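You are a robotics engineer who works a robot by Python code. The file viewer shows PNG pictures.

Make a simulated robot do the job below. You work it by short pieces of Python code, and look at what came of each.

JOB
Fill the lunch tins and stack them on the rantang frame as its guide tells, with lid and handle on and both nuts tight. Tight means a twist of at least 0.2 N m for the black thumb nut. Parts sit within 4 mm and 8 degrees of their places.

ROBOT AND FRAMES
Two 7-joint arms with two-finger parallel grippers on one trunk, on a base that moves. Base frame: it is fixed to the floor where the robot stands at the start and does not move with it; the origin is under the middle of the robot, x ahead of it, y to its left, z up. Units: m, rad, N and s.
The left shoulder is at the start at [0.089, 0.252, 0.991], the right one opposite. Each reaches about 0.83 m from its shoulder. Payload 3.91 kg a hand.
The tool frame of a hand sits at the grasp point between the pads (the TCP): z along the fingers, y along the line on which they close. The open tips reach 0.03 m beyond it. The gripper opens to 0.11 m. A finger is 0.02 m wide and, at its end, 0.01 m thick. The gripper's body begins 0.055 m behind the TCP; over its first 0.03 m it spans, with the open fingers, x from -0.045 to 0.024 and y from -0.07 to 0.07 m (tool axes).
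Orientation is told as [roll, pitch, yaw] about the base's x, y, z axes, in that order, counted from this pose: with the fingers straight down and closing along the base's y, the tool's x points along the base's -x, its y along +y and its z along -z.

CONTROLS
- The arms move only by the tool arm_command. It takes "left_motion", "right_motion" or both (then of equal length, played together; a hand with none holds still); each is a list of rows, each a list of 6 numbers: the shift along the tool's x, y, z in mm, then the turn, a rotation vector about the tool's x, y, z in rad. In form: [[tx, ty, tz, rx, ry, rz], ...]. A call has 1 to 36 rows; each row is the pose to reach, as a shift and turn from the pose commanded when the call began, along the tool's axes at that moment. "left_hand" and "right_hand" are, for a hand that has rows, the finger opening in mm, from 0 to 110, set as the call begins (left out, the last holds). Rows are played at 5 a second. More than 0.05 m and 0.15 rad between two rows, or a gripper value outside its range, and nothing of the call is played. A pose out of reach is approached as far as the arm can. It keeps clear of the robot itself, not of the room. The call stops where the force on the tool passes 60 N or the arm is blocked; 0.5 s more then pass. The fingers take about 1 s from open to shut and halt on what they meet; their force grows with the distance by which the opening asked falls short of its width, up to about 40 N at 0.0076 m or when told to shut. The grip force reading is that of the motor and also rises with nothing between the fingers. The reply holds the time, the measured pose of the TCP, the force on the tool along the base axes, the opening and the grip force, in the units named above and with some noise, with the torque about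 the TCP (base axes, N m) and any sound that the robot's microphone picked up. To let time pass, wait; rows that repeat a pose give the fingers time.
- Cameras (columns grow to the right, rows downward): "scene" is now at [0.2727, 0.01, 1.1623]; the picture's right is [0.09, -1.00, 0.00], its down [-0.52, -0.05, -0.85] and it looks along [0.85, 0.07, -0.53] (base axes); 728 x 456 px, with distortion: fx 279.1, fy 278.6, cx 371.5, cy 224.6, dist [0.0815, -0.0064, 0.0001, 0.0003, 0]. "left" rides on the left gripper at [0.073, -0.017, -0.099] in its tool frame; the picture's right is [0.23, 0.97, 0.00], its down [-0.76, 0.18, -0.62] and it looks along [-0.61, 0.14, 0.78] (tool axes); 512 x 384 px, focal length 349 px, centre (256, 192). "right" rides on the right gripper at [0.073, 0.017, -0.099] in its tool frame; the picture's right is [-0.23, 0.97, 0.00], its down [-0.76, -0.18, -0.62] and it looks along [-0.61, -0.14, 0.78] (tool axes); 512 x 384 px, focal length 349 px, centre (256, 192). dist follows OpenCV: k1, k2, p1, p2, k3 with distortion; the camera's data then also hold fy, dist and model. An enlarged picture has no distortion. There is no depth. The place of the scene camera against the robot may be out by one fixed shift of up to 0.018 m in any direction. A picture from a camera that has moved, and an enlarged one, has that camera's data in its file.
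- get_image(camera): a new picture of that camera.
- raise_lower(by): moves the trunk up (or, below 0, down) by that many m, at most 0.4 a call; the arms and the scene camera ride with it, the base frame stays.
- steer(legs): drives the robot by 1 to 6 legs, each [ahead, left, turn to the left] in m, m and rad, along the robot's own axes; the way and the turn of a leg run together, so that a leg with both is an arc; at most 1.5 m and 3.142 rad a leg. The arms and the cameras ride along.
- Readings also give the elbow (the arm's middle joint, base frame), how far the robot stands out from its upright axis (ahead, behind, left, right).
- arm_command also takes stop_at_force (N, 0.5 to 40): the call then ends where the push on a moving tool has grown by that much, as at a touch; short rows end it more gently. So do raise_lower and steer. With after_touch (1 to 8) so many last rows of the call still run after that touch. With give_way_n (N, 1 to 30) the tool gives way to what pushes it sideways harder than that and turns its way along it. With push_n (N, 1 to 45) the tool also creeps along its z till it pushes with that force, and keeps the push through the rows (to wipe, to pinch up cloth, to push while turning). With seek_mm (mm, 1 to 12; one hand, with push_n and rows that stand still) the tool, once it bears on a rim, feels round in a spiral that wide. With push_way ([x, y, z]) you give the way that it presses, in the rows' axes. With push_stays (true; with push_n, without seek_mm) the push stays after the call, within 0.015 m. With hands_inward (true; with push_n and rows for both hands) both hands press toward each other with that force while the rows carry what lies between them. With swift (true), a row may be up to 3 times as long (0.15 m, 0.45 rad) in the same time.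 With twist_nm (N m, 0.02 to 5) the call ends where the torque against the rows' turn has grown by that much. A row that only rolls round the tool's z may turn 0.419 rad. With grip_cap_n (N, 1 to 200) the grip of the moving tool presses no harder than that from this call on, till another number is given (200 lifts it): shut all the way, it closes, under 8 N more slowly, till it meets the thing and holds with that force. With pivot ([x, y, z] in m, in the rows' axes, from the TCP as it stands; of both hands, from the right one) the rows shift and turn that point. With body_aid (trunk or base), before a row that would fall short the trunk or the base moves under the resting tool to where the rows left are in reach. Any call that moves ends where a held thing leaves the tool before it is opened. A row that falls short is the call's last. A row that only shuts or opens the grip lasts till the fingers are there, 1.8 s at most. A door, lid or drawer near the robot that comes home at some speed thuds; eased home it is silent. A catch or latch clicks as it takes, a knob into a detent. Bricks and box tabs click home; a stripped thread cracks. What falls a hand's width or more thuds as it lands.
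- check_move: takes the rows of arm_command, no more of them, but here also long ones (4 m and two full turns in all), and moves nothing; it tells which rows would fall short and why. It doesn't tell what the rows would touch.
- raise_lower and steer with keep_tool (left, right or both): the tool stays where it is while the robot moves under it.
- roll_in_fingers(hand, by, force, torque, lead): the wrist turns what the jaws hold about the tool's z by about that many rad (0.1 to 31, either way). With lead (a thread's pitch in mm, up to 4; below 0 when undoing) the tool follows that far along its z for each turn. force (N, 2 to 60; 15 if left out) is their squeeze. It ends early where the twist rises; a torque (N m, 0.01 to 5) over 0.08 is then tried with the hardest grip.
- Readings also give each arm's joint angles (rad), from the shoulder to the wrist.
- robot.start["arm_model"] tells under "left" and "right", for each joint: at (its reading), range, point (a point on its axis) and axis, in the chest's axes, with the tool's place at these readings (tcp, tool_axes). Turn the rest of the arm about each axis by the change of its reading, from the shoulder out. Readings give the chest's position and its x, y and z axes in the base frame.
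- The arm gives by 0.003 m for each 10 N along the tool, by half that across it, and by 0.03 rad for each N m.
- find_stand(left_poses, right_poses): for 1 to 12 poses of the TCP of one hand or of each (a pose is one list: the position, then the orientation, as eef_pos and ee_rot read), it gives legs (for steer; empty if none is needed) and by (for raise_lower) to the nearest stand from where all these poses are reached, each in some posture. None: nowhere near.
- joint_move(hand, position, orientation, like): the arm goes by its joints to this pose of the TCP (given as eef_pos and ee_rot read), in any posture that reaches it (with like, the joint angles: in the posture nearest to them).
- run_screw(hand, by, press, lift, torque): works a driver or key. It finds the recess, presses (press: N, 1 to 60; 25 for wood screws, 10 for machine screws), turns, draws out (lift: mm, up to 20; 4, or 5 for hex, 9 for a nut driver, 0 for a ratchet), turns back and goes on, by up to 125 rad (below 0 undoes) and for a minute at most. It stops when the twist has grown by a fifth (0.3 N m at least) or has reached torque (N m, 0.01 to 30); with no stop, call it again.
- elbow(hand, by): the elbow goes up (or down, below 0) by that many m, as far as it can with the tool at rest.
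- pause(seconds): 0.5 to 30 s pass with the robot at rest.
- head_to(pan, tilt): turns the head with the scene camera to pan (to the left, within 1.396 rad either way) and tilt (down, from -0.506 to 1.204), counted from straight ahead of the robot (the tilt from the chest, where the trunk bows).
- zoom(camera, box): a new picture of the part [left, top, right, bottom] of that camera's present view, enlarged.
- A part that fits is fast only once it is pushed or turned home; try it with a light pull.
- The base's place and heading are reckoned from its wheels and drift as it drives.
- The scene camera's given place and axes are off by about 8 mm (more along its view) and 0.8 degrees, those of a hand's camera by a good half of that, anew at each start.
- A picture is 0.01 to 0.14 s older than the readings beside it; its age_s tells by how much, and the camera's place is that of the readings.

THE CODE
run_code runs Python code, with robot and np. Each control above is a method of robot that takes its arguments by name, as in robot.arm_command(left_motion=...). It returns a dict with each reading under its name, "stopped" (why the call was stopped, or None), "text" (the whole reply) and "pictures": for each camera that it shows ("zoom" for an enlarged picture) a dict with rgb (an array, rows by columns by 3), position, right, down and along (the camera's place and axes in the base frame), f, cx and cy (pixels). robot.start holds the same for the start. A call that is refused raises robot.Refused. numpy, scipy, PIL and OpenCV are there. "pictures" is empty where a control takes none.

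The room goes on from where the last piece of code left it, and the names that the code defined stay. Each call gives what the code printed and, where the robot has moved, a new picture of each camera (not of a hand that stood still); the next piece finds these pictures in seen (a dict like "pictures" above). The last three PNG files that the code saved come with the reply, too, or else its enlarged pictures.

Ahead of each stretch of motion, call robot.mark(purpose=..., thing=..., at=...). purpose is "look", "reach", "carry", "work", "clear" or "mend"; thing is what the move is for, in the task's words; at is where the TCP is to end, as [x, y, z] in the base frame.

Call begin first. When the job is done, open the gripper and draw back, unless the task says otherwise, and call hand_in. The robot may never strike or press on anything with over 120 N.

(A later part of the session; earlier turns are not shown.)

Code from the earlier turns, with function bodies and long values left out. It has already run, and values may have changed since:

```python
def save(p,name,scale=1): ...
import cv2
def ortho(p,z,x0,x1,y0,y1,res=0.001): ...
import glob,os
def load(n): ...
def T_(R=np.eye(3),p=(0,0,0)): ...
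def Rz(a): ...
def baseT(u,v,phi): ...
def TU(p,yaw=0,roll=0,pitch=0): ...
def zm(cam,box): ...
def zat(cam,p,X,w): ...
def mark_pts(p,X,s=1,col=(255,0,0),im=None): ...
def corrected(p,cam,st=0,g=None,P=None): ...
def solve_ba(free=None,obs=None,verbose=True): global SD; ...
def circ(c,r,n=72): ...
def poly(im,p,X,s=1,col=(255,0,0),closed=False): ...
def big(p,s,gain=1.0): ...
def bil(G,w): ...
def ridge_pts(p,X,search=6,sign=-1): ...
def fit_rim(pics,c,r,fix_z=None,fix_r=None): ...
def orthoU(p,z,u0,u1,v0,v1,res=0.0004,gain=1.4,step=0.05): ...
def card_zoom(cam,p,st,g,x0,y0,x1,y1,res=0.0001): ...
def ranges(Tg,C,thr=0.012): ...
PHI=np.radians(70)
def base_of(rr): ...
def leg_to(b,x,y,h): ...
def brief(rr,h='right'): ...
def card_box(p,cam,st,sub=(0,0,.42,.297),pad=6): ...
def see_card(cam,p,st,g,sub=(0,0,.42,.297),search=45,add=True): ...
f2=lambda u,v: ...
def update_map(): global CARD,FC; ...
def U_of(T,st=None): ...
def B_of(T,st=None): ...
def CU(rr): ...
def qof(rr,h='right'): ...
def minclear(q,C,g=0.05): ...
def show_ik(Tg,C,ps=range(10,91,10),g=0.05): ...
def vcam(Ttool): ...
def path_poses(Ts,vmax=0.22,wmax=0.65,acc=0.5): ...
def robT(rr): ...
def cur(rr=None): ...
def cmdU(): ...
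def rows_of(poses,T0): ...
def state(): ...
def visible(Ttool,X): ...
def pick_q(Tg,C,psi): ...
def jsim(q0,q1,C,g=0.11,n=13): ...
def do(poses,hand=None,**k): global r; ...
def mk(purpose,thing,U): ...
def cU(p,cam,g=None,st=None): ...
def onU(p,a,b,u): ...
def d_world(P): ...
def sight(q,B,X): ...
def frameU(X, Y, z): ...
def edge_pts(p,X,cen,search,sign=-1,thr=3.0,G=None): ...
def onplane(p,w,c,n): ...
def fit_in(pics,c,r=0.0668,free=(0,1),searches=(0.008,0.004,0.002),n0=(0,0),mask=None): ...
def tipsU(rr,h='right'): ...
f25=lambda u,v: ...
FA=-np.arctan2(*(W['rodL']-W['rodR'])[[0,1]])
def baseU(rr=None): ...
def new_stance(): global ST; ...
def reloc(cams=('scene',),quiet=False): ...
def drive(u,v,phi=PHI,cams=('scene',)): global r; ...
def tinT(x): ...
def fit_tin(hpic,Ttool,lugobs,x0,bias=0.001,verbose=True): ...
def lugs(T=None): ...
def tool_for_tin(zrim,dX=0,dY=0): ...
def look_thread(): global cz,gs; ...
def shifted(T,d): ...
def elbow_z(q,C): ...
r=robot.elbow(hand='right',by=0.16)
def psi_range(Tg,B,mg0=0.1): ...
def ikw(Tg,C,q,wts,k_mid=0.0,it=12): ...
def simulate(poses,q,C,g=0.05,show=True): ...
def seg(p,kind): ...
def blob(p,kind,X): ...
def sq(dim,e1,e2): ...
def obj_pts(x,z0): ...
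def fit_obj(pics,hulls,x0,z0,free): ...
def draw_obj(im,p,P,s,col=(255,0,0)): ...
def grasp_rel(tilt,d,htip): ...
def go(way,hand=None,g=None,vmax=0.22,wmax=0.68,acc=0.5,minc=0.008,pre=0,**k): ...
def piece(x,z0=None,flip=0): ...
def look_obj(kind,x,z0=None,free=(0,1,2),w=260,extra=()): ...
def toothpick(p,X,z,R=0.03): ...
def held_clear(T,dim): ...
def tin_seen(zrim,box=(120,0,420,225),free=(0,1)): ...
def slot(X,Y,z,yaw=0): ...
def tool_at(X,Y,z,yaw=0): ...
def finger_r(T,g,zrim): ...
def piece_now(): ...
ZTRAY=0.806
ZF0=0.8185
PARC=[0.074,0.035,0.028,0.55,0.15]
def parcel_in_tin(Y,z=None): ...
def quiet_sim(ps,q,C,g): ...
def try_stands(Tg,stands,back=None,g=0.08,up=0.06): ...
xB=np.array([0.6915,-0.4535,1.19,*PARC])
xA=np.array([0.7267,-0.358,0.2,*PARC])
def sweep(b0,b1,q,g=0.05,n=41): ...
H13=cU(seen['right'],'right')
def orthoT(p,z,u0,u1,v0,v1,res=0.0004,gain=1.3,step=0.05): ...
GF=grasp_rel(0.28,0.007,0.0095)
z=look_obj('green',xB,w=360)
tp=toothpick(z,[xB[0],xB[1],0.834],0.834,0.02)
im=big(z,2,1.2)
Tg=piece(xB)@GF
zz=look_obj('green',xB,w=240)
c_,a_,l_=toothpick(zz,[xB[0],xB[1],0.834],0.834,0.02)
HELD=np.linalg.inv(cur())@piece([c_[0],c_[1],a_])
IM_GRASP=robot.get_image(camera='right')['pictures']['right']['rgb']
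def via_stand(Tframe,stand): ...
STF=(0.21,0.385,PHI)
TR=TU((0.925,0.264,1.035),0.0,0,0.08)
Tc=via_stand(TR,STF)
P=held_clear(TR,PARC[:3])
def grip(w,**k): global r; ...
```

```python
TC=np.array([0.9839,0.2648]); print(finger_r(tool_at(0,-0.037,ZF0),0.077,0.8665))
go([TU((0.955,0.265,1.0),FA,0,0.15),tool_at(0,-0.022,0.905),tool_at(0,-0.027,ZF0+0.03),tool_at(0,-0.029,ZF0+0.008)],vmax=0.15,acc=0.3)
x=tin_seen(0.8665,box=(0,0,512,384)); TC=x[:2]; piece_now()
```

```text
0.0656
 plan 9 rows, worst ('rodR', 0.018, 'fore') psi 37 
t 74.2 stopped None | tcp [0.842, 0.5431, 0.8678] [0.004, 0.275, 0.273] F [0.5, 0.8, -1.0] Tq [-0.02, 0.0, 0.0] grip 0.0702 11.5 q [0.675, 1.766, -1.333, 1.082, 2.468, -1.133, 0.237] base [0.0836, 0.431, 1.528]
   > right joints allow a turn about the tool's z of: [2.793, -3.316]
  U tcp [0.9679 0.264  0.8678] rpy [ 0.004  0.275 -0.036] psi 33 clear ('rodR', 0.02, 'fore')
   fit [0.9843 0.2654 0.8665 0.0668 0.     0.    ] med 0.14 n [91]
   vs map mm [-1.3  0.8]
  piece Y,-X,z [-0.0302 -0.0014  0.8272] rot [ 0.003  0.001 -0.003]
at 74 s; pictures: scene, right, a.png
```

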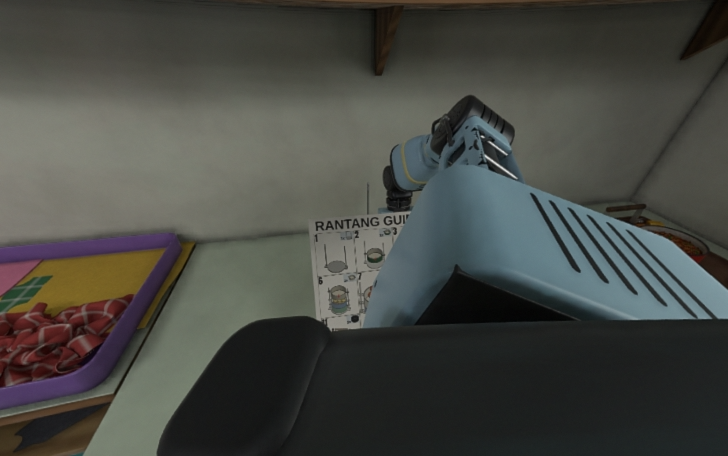

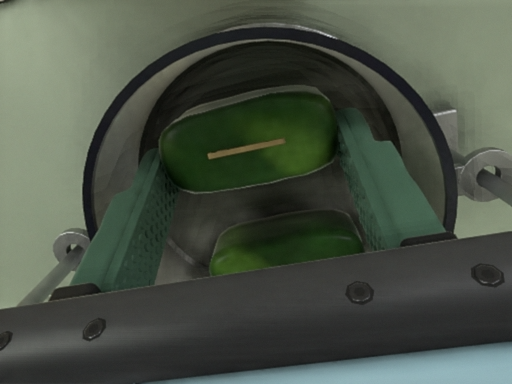

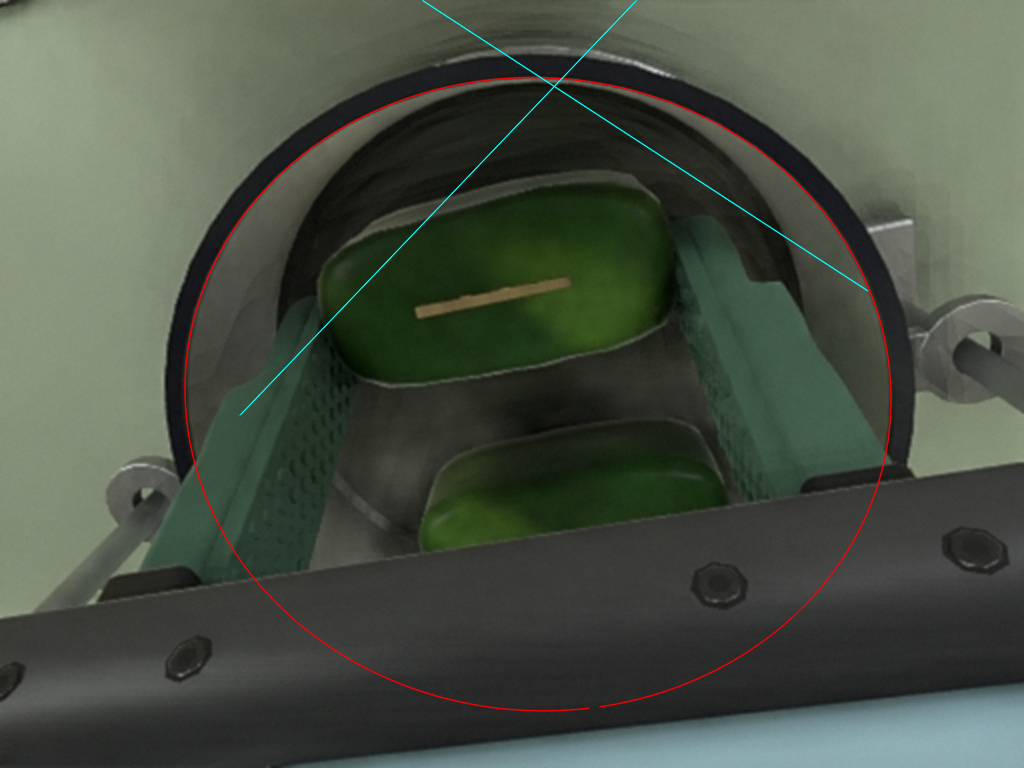

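```python
ps=[tool_at(0,Y,ZF0+z) for Y,z in((-0.0345,0.007),(-0.0378,0.005),(-0.0378,0.003),(-0.0378,0.0015),(-0.0378,0.0),(-0.0378,-0.0015),(-0.0378,-0.003))]
do(ps,stop_at_force=2.5); piece_now()
```

```text
t 75.9 stopped stopped in row 6 (right hand): the force on the tool changed by as much as was asked; the commanded pose now lies on the row's line, as far along as the tool got | tcp [0.8343, 0.5426, 0.8601] [0.004, 0.275, 0.273] F [0.2, 0.7, 0.6] Tq [-0.05, 0.0, 0.0] grip 0.0702 12.5 q [0.67, 1.77, -1.347, 1.119, 2.471, -1.096, 0.25] base [0.0836, 0.431, 1.528]
   > right joints allow a turn about the tool's z of: [2.793, -3.316]
   > stopped in row 6 (right hand): the force on the tool changed by as much as was asked; the commanded pose now lies on the row's line, as far along as the tool got
  U tcp [0.9604 0.2659 0.8601] rpy [ 0.004  0.275 -0.036] psi 32 clear ('rodR', 0.02, 'fore')
  piece Y,-X,z [-3.770e-02  2.000e-04  8.195e-01] rot [ 0.003  0.001 -0.003]
at 76 s; pictures: scene, right
```

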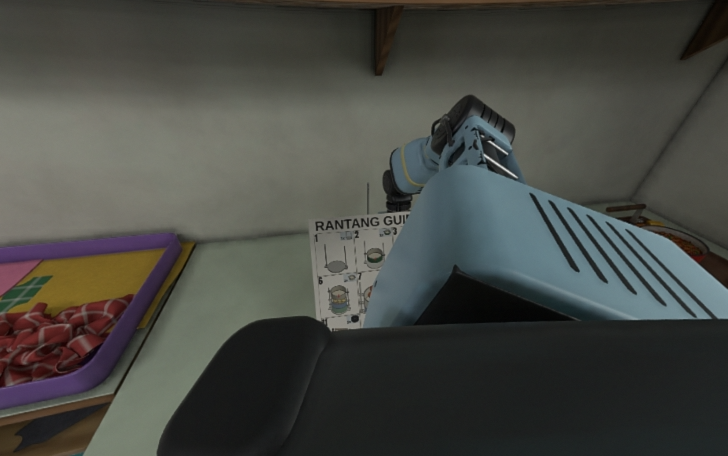

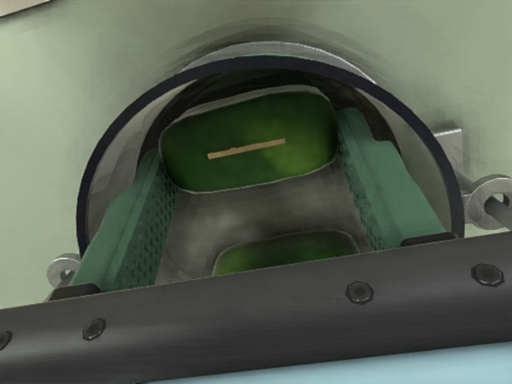

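```python
T=cur(); TR=TU((0.925,0.262,1.035),0.0,0,0.05); mk('clear','green parcel',TR)
grip(77)
go([shifted(T,[0.007,0,0.025]),shifted(T,[0.012,0,0.07]),TU((0.955,0.264,1.0),FA,0,0.12),TR],vmax=0.18,acc=0.35)
x=tin_seen(0.8665); TC=x[:2]; parcel_in_tin(0.036); parcel_in_tin(-0.037)
zA=toothpick(z,[0.7267,-0.358,0.834],0.834) if False else None
hA=cU(load([f[5:-4] for f in sorted(glob.glob('pics/*_right.png'))][-1]),'right')
```

```text
t 77.1 stopped None | tcp [0.8343, 0.5426, 0.86] [0.004, 0.275, 0.273] F [-0.5, 0.6, 0.3] Tq [-0.01, -0.01, 0.0] grip 0.0768 0.1 q [0.67, 1.77, -1.347, 1.121, 2.471, -1.096, 0.25] base [0.0836, 0.431, 1.528]
   > right joints allow a turn about the tool's z of: [2.793, -3.316]
 plan 8 rows, worst ('rodR', 0.022, 'fore') psi 41 
t 79.2 stopped None | tcp [0.8018, 0.5289, 1.0342] [-0.003, 0.049, 0.312] F [-0.7, -0.1, -0.5] Tq [-0.02, 0.02, 0.02] grip 0.0768 0.0 q [0.761, 2.316, -1.286, 1.656, 2.379, -0.988, 0.393] base [0.0836, 0.431, 1.528]
   > right joints allow a turn about the tool's z of: [2.967, -3.665]
  U tcp [0.9253 0.2627 1.0342] rpy [-0.003  0.049  0.003] psi 35 clear ('shelf', 0.049, 'fore')
   fit [0.9833 0.2652 0.8665 0.0668 0.     0.    ] med 0.15 n [132]
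   vs map mm [-2.3  0.6]
  parcel Y 36.7 X -2.3 angle 0.6 len 31.5
  parcel Y -36.4 X -0.7 angle -0.1 len 31.8
at 79 s; pictures: scene, right, a.png
```

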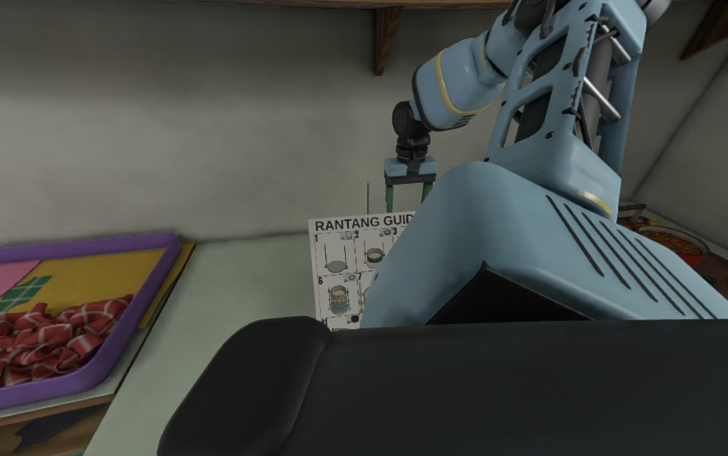

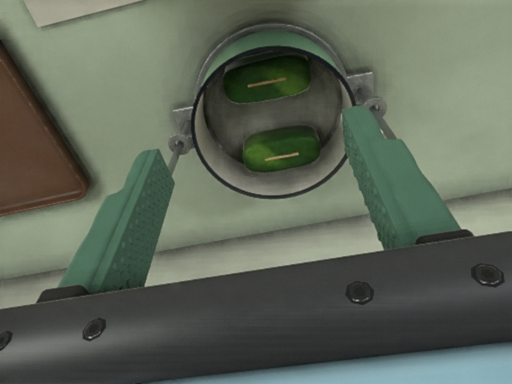

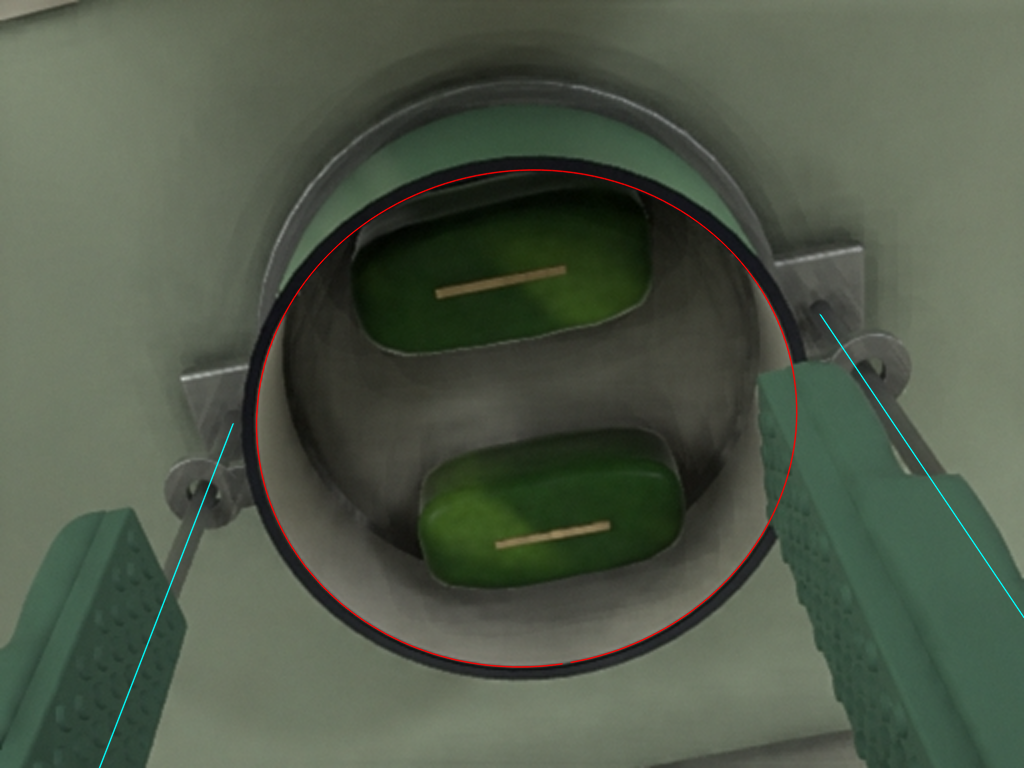

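```python
GM=grasp_rel(0,0,0.011); xA[:3]=[0.7275,-0.356,0.2]
try_stands(piece(xA)@GM,[(v,p) for p in(55,48,40) for v in(0.2,0.15,0.1,0.05)])
```

```text
0.2 55 rows 14 psi 31 -> 49 True margin 0.09 0.07 clear 0.085 q4 1.25 from [ 0.87 -0.1 ]
0.15 55 rows 14 psi 25 -> 48 True margin 0.06 0.05 clear 0.085 q4 1.47 from [ 0.87 -0.15]
0.1 55 rows 14 psi 20 -> 48 True margin 0.04 0.04 clear 0.085 q4 1.66 from [ 0.87 -0.2 ]
0.05 55 rows 14 psi 15 -> 48 True margin 0.03 0.02 clear 0.085 q4 1.82 from [ 0.87 -0.25]
0.2 48 rows 13 psi 28 -> 50 True margin 0.17 0.16 clear 0.116 q4 1.33 from [ 0.83 -0.18]
0.15 48 rows 13 psi 23 -> 50 True margin 0.14 0.13 clear 0.116 q4 1.54 from [ 0.83 -0.23]
0.1 48 rows 13 psi 20 -> 50 True margin 0.12 0.12 clear 0.116 q4 1.71 from [ 0.83 -0.28]
0.05 48 rows 13 psi 15 -> 49 True margin 0.10 0.10 clear 0.116 q4 1.86 from [ 0.83 -0.33]
0.2 40 rows 12 psi 27 -> 52 True margin 0.23 0.25 clear 0.157 q4 1.39 from [ 0.77 -0.26]
0.15 40 rows 12 psi 24 -> 50 True margin 0.21 0.23 clear 0.157 q4 1.58 from [ 0.77 -0.31]
0.1 40 rows 12 psi 21 -> 49 True margin 0.19 0.20 clear 0.157 q4 1.74 from [ 0.77 -0.36]
0.05 40 rows 12 psi 19 -> 50 True margin 0.17 0.19 clear 0.157 q4 1.87 from [ 0.77 -0.41]
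at 79 s; pictures: none, as the robot has not moved
```

```python
stand=(0.205,0.17,np.radians(42)); w,mu=sweep(baseU(),stand,qof(r),0.078)
mk('reach','green parcel',piece(xA)@GM)
assert w>0.02 and mu<0.23
gs=drive(*stand)
Tg=piece(xA)@GM
go([shifted(Tg,[0.01,0.01,0.11]),shifted(Tg,[0,0,0.05])],hand=84)
z=look_obj('green',xA,w=400); tp=toothpick(z,[xA[0],xA[1],0.834],0.834,0.02); print(tp)
xA[:3]=[*tp[0],tp[1]]
save(orthoT(z,0.823,0.65,0.84,-0.44,-0.28,0.0002,1.3,0.02),'a.png')
```

```text
sweep worst ('rodR', 0.039, 'hand') [0.923 0.201 1.031] max base u 0.222 tool end [ 0.782 -0.267  1.031]
leg [-0.1856 -0.1178 -0.4863]
t 81.3 stopped None | tcp [0.8237, -0.0267, 1.0341] [-0.002, 0.049, -0.176] F [-0.4, -0.3, 0.2] Tq [0.02, 0.01, 0.0] grip 0.0768 0.1 q [0.761, 2.314, -1.286, 1.656, 2.379, -0.99, 0.393] base [0.1405, 0.2211, 1.036]
scene S109 card matches 67
rms 0.59 n 67 bad []
('st', 7) [-0.1  4.5 -4.6] +- [0.8 0.8 1.1]
  base [0.2016 0.1731 0.7314]
  U tcp [ 0.7791 -0.2682  1.0341] rpy [-0.002  0.049 -0.481] psi 35 clear ('shelf', 0.151, 'wrist')
 plan 11 rows, worst ('shelf', 0.152, 'wrist') psi 28 
t 83.9 stopped None | tcp [0.8015, -0.1262, 0.8956] [0.004, 0.003, -1.066] F [-0.2, 0.4, 0.5] Tq [-0.03, -0.02, 0.0] grip 0.0842 0.1 q [0.918, 2.115, -1.773, 1.532, 2.464, -0.646, 0.991] base [0.1405, 0.2209, 1.036]
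   > right joints allow a turn about the tool's z of: [2.269, -4.189]
  U tcp [ 0.728  -0.3565  0.8956] rpy [ 0.004  0.003 -1.371] psi 23 clear ('shelf', 0.253, 'fore')
(array([ 0.7293, -0.3535]), 0.2495, 0.0318)
at 84 s; pictures: scene, right, left, a.png
```

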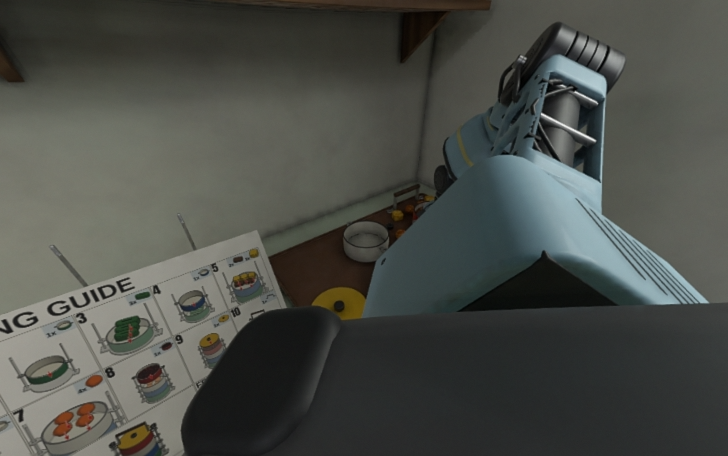

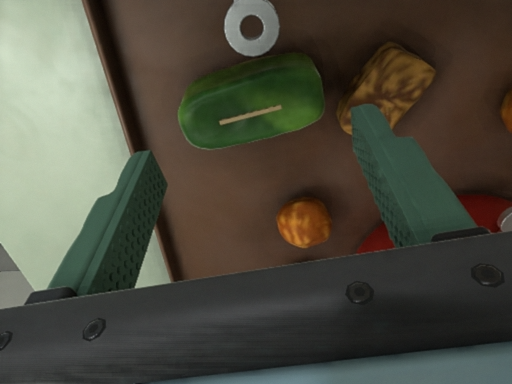

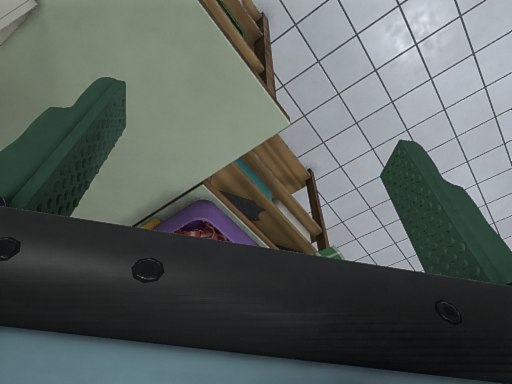

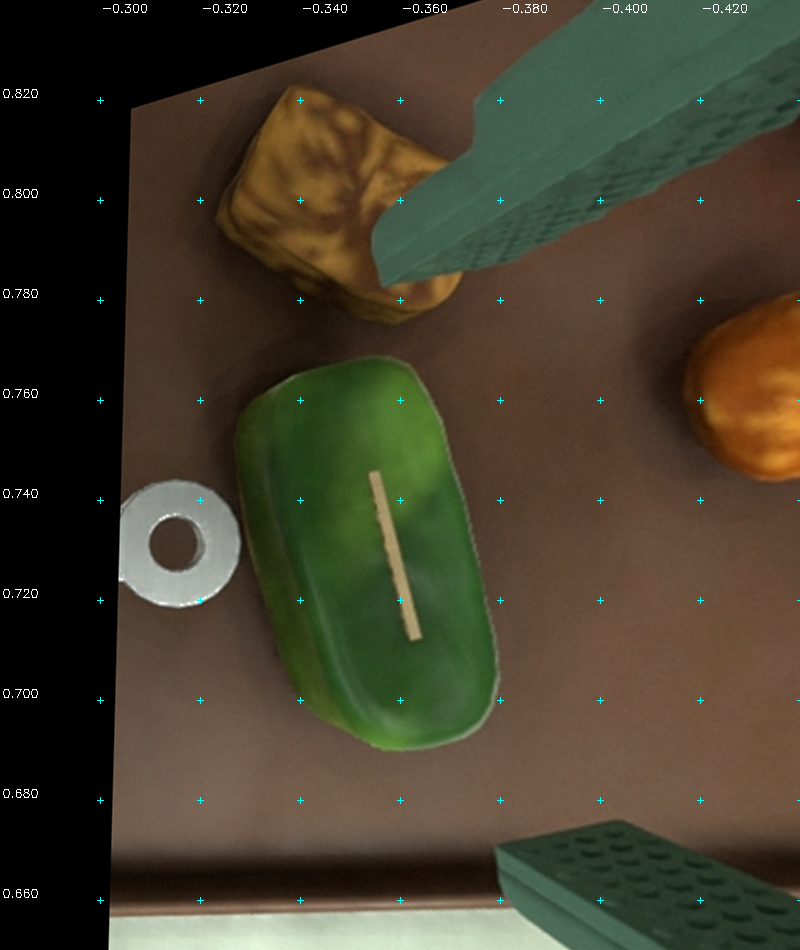

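```python
GM=grasp_rel(0,-0.005,0.013); Tg=piece(xA)@GM; Tn=piece(xA)@T_(p=(0,-0.002,0))@GM
go([shifted(Tn,[0,0,0.022]),Tn],vmax=0.08,acc=0.25,hand=80)
do([Tg],hand=0,grip_cap_n=14)
if r['right_finger_force']<8: grip(0)
zz=look_obj('green',xA,w=240); c_,a_,l_=toothpick(zz,[xA[0],xA[1],0.834],0.834,0.02); print(c_,a_,l_)
HELD=np.linalg.inv(cur())@piece([c_[0],c_[1],a_]); print(HELD[:3,3]); IM_GRASP=robot.get_image(camera='right')['pictures']['right']['rgb']
STF=(0.21,0.35,PHI); TR=TU((0.925,0.264,1.035),0.0,0,0.0); Tc=via_stand(TR,STF); print(Tc[:3,3])
mk('carry','green parcel',(slot(0,0,ZF0)@GM))
go([shifted(cur(),[0,-0.002,0.07]),Tc])
save(np.hstack([IM_GRASP,robot.get_image(camera='right')['pictures']['right']['rgb']]),'a.png',1.5)
sweep(baseU(),STF,qof(r),0.07)
```

```text
plan 5 rows, worst ('shelf', 0.258, 'fore') psi 24 
t 85.7 stopped None | tcp [0.7971, -0.1195, 0.8512] [-0.004, -0.002, -1.014] F [0.2, 0.2, 0.5] Tq [0.0, -0.02, 0.0] grip 0.0842 0.1 q [0.946, 2.014, -1.847, 1.506, 2.452, -0.56, 0.965] base [0.1405, 0.2209, 1.036]
   > right joints allow a turn about the tool's z of: [2.269, -4.189]
  U tcp [ 0.7258 -0.3487  0.8512] rpy [-0.004 -0.002 -1.319] psi 21 clear ('shelf', 0.278, 'fore')
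t 86.4 stopped None | tcp [0.7996, -0.1188, 0.8472] [-0.004, -0.002, -1.014] F [1.0, 0.6, 0.2] Tq [0.0, -0.1, 0.0] grip 0.0734 4.7 q [0.946, 2.005, -1.848, 1.496, 2.454, -0.562, 0.967] base [0.1405, 0.2209, 1.036]
   > right joints allow a turn about the tool's z of: [2.269, -4.189]
  U tcp [ 0.7284 -0.3488  0.8472] rpy [-0.004 -0.002 -1.319] psi 21 clear ('shelf', 0.279, 'fore')
t 87.1 stopped None | tcp [0.7996, -0.1189, 0.8471] [-0.004, -0.002, -1.014] F [-0.4, -0.6, -0.3] Tq [0.01, 0.0, 0.0] grip 0.0708 10.6 q [0.946, 2.005, -1.848, 1.496, 2.454, -0.562, 0.967] base [0.1405, 0.2209, 1.036]
   > right joints allow a turn about the tool's z of: [2.269, -4.189]
[ 0.731  -0.3534] 0.2433 0.0306
[-0.00490486  0.0015538   0.04110401]
[ 0.79182221 -0.23966295  1.035     ]
 plan 11 rows, worst ('shelf', 0.148, 'wrist') psi 49 
t 89.8 stopped None | tcp [0.8277, 0.0022, 1.0355] [0.001, -0.002, -0.189] F [0.4, 0.6, -0.2] Tq [0.01, -0.01, -0.03] grip 0.0699 11.9 q [0.829, 2.3, -1.218, 1.724, 2.232, -0.988, 0.579] base [0.1405, 0.2209, 1.036]
   > right joints allow a turn about the tool's z of: [2.793, -3.665]
  U tcp [ 0.7915 -0.2418  1.0355] rpy [ 0.001 -0.002 -0.494] psi 41 clear ('shelf', 0.147, 'wrist')
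 sweep worst ('rodR', 0.045, 'hand') [0.918 0.174 1.033] max base u 0.217 tool end [0.923 0.266 1.033]
at 90 s; pictures: scene, right, a.png
```

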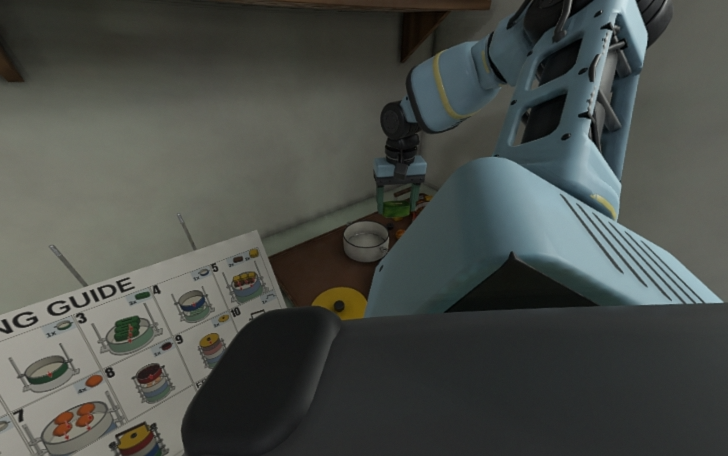

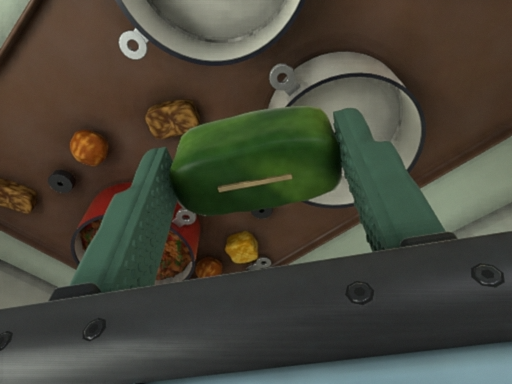

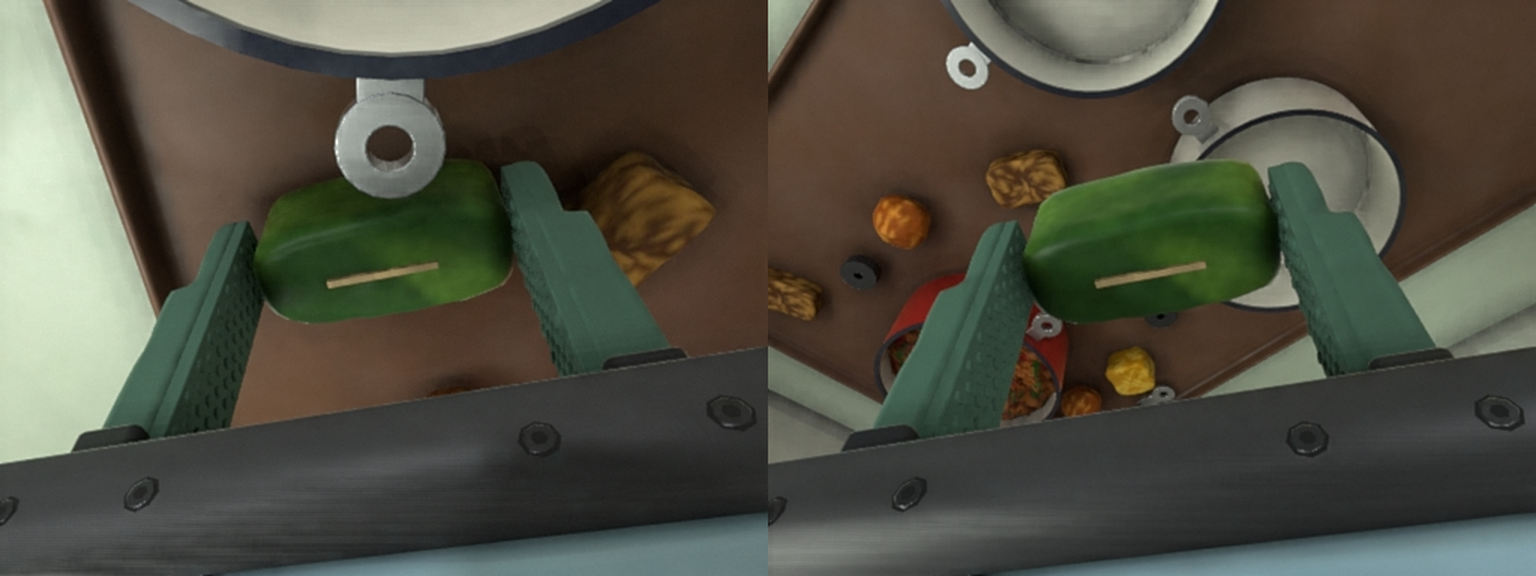

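```python
def tool_cam(p):  # picture expressed in the tool frame
    q=cU(p,'right'); Ti=np.linalg.inv(cur()); q['position']=(Ti@np.r_[q['position'],1])[:3]
    for k in('right','down','along'): q[k]=Ti[:3,:3]@q[k]
    return q
zt=tool_cam(zm('right',[156,80,356,230]))
def parcel_overlay(H,col,im):
    P=sq(PARC[:3],0.55,0.15)@Rz(np.pi/2).T+[0,0,0.014]; draw_obj(im,zt,P@H[:3,:3].T+H[:3,3],2.4,col); poly(im,zt,np.array([[0,-.016,.028],[0,.016,.028]])@H[:3,:3].T+H[:3,3],2.4,col)
im=big(zt,2.4); parcel_overlay(HELD,(255,0,0),im); H2=HELD.copy(); H2[:3,3]+=[-0.002,-0.0015,0.003]; parcel_overlay(H2,(0,255,255),im); save(im,'a.png')
p=robot.get_image(camera='scene')['pictures']['scene']; zs=cU(zat('scene',cU(p,'scene'),cur()[:3,3],70),'scene'); im=big(zs,1.8,1.5)
for H,col in((HELD,(255,0,0)),(H2,(0,255,255))):
    Th=cur()@H; P=sq(PARC[:3],0.55,0.15)@Rz(np.pi/2).T+[0,0,0.014]; draw_obj(im,zs,P@Th[:3,:3].T+Th[:3,3],1.8,col)
mark_pts(zs,tipsU(r),1.8,(255,255,0),im=im); save(im,'b.png')
```

```text
at 90 s; pictures: a.png, b.png
```

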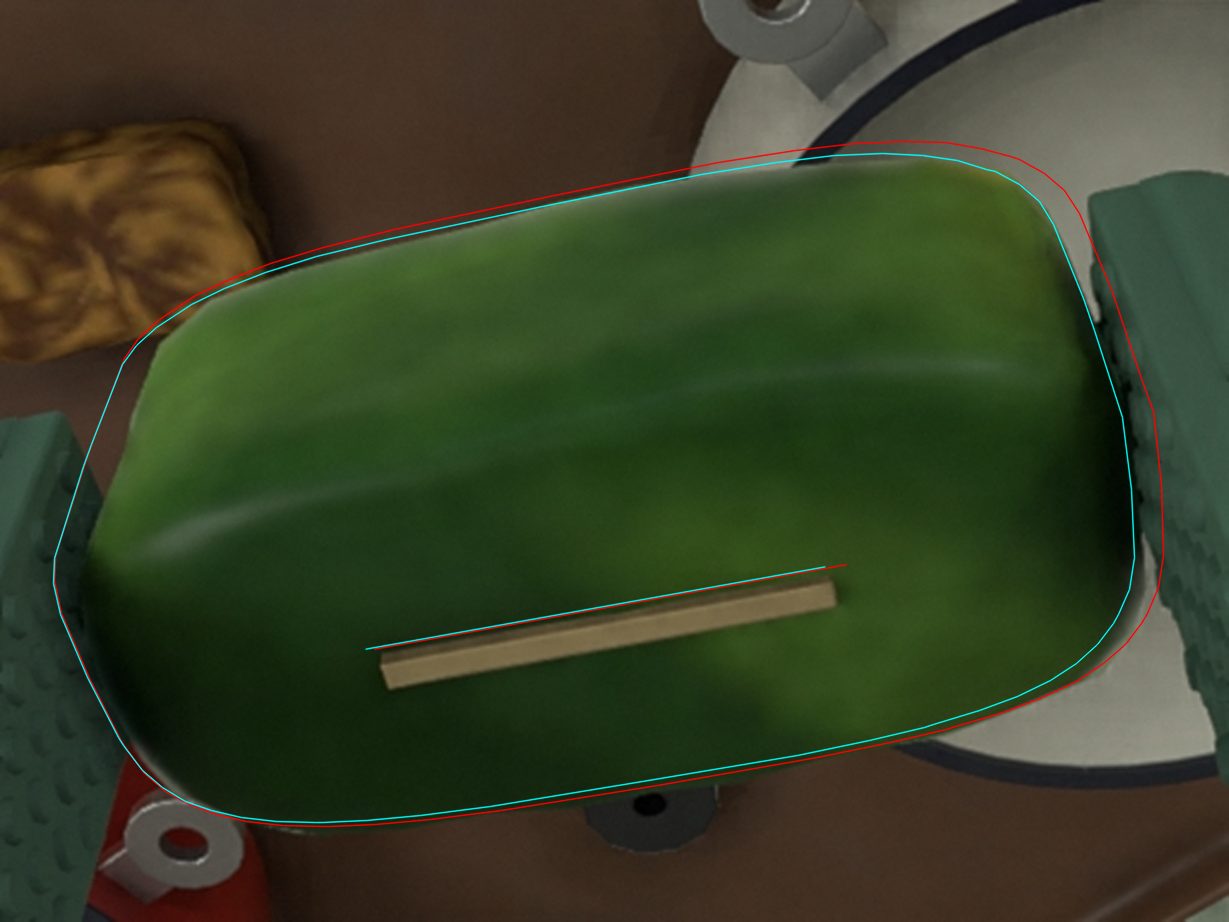

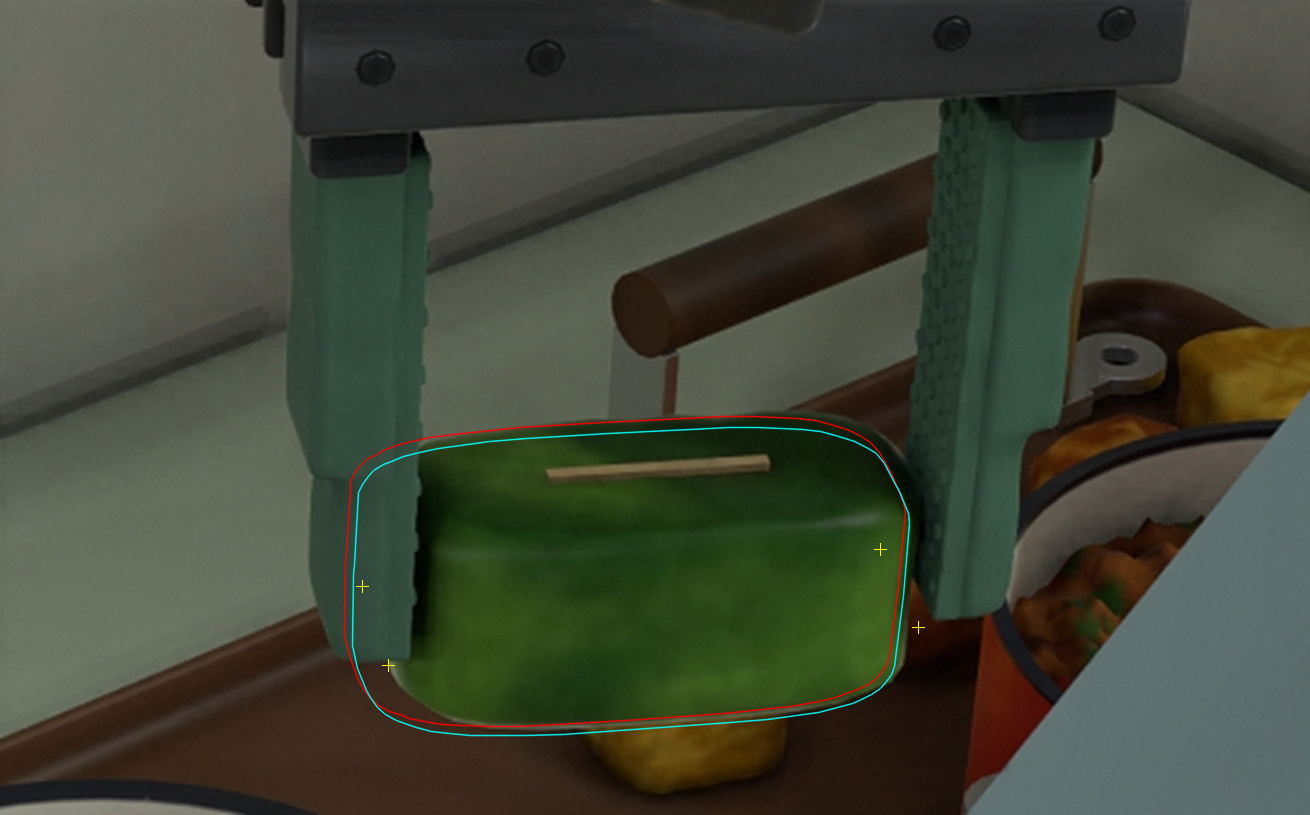

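```python
HELD=H2.copy(); HELD[0,3]-=0.0004; HELD[1,3]=0; PARC=[0.0725,0.0345,0.028,0.55,0.2]
gs=drive(*STF)
x=tin_seen(0.8665); TC=x[:2]
C=CU(r); print([ (p,minclear(pick_q(tool_at(0,0,ZF0),C,p),C,0.078)) for p in(25,30,35,40)])
go([TU((0.955,0.265,1.0),FA),tool_at(0,0,0.91),tool_at(0,0,ZF0+0.034)],vmax=0.15,acc=0.3)
x=tin_seen(0.8665,box=(0,0,512,384)); TC=x[:2]; piece_now()
z=cU(robot.get_image(camera='right')['pictures']['right'],'right'); im=big(z,2.5,1.2)
P0=sq(PARC[:3],0.55,0.2)@Rz(np.pi/2).T+[0,0,0.014]
for Th,col in((slot(-0.0023,0.0367,ZF0),(255,0,0)),(slot(-0.0007,-0.0364,ZF0),(255,0,0)),(cur()@HELD,(0,255,255))): draw_obj(im,z,P0@Th[:3,:3].T+Th[:3,3],2.5,col); poly(im,z,np.array([[0,-.016,.028],[0,.016,.028]])@Th[:3,:3].T+Th[:3,3],2.5,col)
save(im,'a.png')
```

```text
leg [0.153  0.0931 0.4904]
t 92.2 stopped None | tcp [0.8025, 0.5254, 1.0366] [0.002, 0.0, 0.307] F [-0.3, -0.8, -0.6] Tq [0.0, 0.01, 0.03] grip 0.0699 11.7 q [0.829, 2.299, -1.218, 1.723, 2.232, -0.988, 0.581] base [0.0939, 0.386, 1.536]
scene S110 card matches 38
rms 0.77 n 38 bad []
('st', 8) [  0.    3.4 -10.1] +- [1.1 1.2 1.6]
  base [0.2083 0.3422 1.2259]
  U tcp [0.9256 0.2587 1.0366] rpy [ 0.002  0.    -0.003] psi 41 clear ('shelf', 0.054, 'fore')
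   fit [0.9828 0.2657 0.8665 0.0668 0.     0.    ] med 0.12 n [62]
   vs map mm [-2.8  1.1]
[(25, ('rodL', 0.024, 'hand')), (30, ('rodL', 0.024, 'hand')), (35, ('rodL', 0.024, 'hand')), (40, ('rodL', 0.024, 'hand'))]
 plan 8 rows, worst ('rodL', 0.024, 'hand') psi 40 
t 94.2 stopped None | tcp [0.8485, 0.5483, 0.8967] [-0.008, -0.004, 0.287] F [-0.7, -0.9, -0.5] Tq [-0.02, 0.03, -0.01] grip 0.0699 11.2 q [0.764, 1.927, -1.309, 1.429, 2.161, -0.833, 0.574] base [0.0938, 0.3862, 1.536]
   > right joints allow a turn about the tool's z of: [2.793, -3.665]
  U tcp [0.9764 0.2665 0.8967] rpy [-0.008 -0.004 -0.023] psi 39 clear ('rodL', 0.023, 'hand')
   fit [0.9831 0.2648 0.8665 0.0668 0.     0.    ] med 0.21 n [117]
   vs map mm [-2.5  0.2]
  piece Y,-X,z [7.000e-04 1.200e-03 8.526e-01] rot [-0.004 -0.002 -0.006]
at 94 s; pictures: scene, right, left, a.png
```

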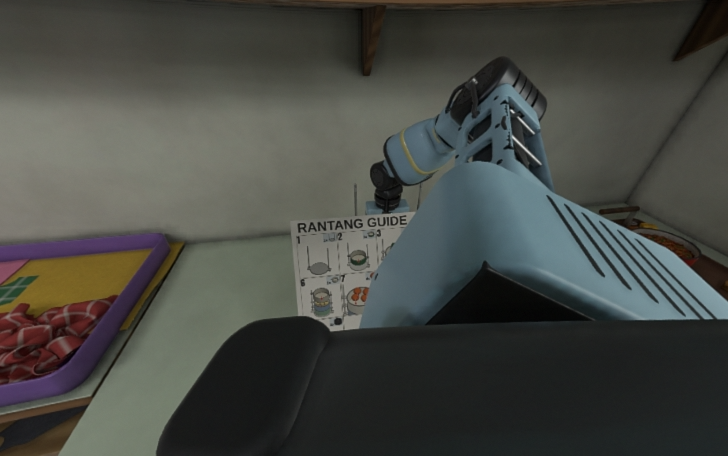

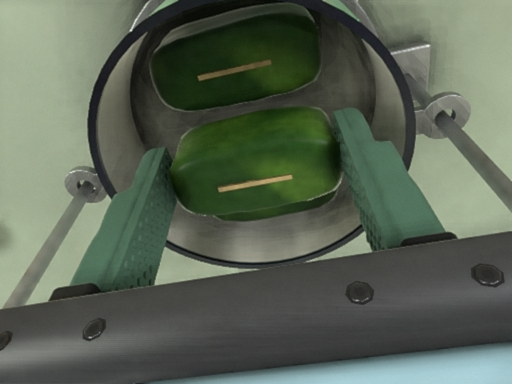

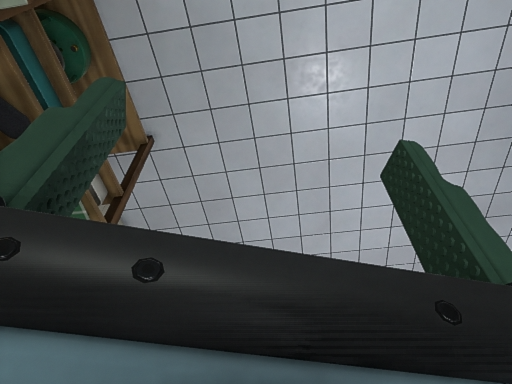

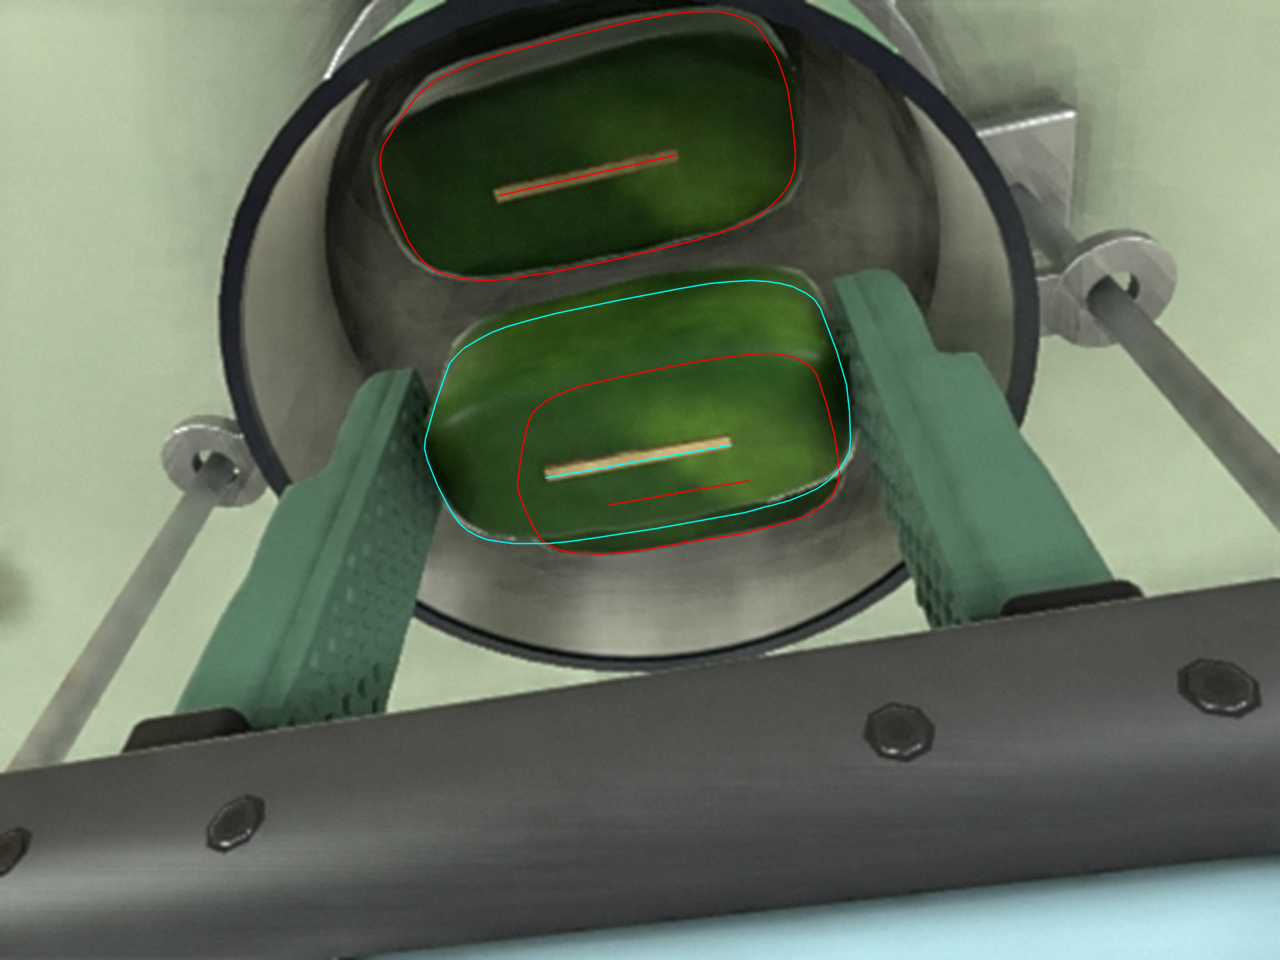

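```python
HELD[0,3]+=0.0011
ps=[tool_at(0,0.0002,ZF0+z) for z in(0.030,0.026,0.021,0.016,0.011,0.007,0.004,0.002,0.0,-0.002,-0.004)]
do(ps,stop_at_force=2.5); piece_now()
```

```text
t 97.1 stopped stopped in row 11 (right hand): the force on the tool changed by as much as was asked; the commanded pose now lies on the row's line, as far along as the tool got | tcp [0.8476, 0.5469, 0.8593] [-0.001, -0.007, 0.302] F [0.0, -0.1, -0.3] Tq [-0.03, 0.03, 0.02] grip 0.0704 12.1 q [0.764, 1.854, -1.36, 1.384, 2.168, -0.77, 0.545] base [0.0938, 0.3862, 1.536]
   > right joints allow a turn about the tool's z of: [2.793, -3.665]
   > stopped in row 11 (right hand): the force on the tool changed by as much as was asked; the commanded pose now lies on the row's line, as far along as the tool got
  U tcp [0.9751 0.2654 0.8593] rpy [-0.001 -0.007 -0.008] psi 37 clear ('rodL', 0.025, 'hand')
  piece Y,-X,z [-1.500e-03  5.000e-04  8.152e-01] rot [ 0.003 -0.005  0.009]
at 97 s; pictures: scene, right
```

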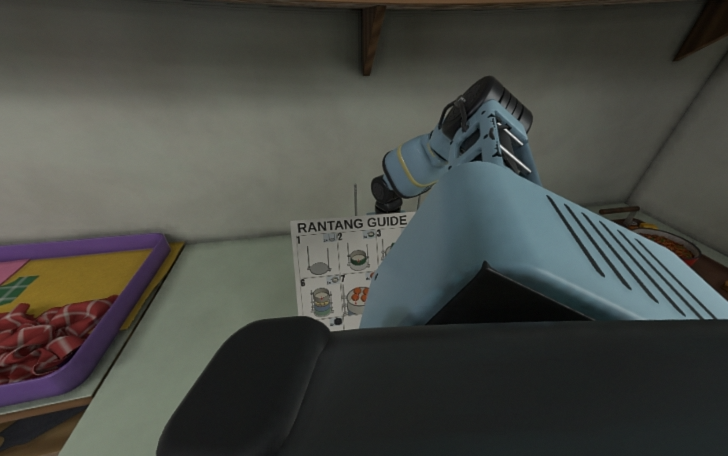

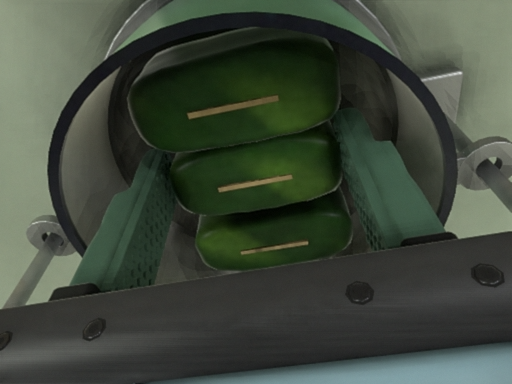

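```python
T=cur(); TR=TU((0.925,0.262,1.035),0.3,0,0.0); mk('clear','green parcel',TR)
grip(79)
go([shifted(T,[0,0,0.05]),TU((0.96,0.264,0.99),FA),TR],vmax=0.18,acc=0.35)
x=tin_seen(0.8665); TC=x[:2]
for Y in(0.036,0,-0.037): parcel_in_tin(Y)
BC=np.array([0.728,-0.2275]); ba=0.006
Tb=TU((BC[0]-0.0682,BC[1],0.868),ba+np.pi/2)
try_stands(Tb,[(v,p) for p in(55,45,35) for v in(0.3,0.22,0.15)],g=0.03)
```

```text
t 97.7 stopped None | tcp [0.8477, 0.5469, 0.8593] [-0.001, -0.007, 0.302] F [-0.1, 0.0, 0.0] Tq [0.02, 0.0, -0.01] grip 0.0796 0.1 q [0.764, 1.854, -1.36, 1.384, 2.168, -0.77, 0.545] base [0.0938, 0.3861, 1.536]
   > right joints allow a turn about the tool's z of: [2.793, -3.665]
 plan 9 rows, worst ('rodL', 0.024, 'hand') psi 47 
t 99.9 stopped None | tcp [0.8034, 0.5282, 1.0371] [0.0, 0.002, 0.607] F [0.2, 0.3, -0.5] Tq [-0.02, 0.03, -0.01] grip 0.0796 0.1 q [0.901, 2.274, -1.216, 1.714, 2.168, -1.044, 0.325] base [0.0938, 0.3862, 1.536]
   > right joints allow a turn about the tool's z of: [3.142, -3.491]
  U tcp [0.9273 0.2611 1.0371] rpy [0.    0.002 0.297] psi 46 clear ('rodR', 0.045, 'hand')
   fit [0.9827 0.2648 0.8665 0.0668 0.     0.    ] med 0.14 n [144]
   vs map mm [-2.9  0.2]
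  parcel Y 36.7 X -2.5 angle 0.7 len 31.8
  parcel Y -2.7 X -1.6 angle 0.6 len 31.9
  parcel Y -36.6 X -0.9 angle 0.1 len 31.8
0.3 55 rows 17 psi 20 -> 27 True margin 0.00 0.00 clear 0.033 q4 1.58 from [0.88 0.03]
0.22 55 fails
0.15 55 fails
0.3 45 rows 18 psi 31 -> 32 True margin 0.01 0.03 clear 0.102 q4 1.69 from [ 0.83 -0.08]
0.22 45 fails
0.15 45 fails
0.3 35 rows 20 psi 53 -> 58 True margin 0.18 0.18 clear 0.170 q4 1.74 from [ 0.75 -0.18]
0.22 35 rows 20 psi 53 -> 65 True margin 0.18 0.18 clear 0.170 q4 1.99 from [ 0.75 -0.26]
0.15 35 rows 20 psi 53 -> 69 True margin 0.22 0.23 clear 0.170 q4 2.15 from [ 0.75 -0.33]
at 100 s; pictures: scene, right, a.png
```

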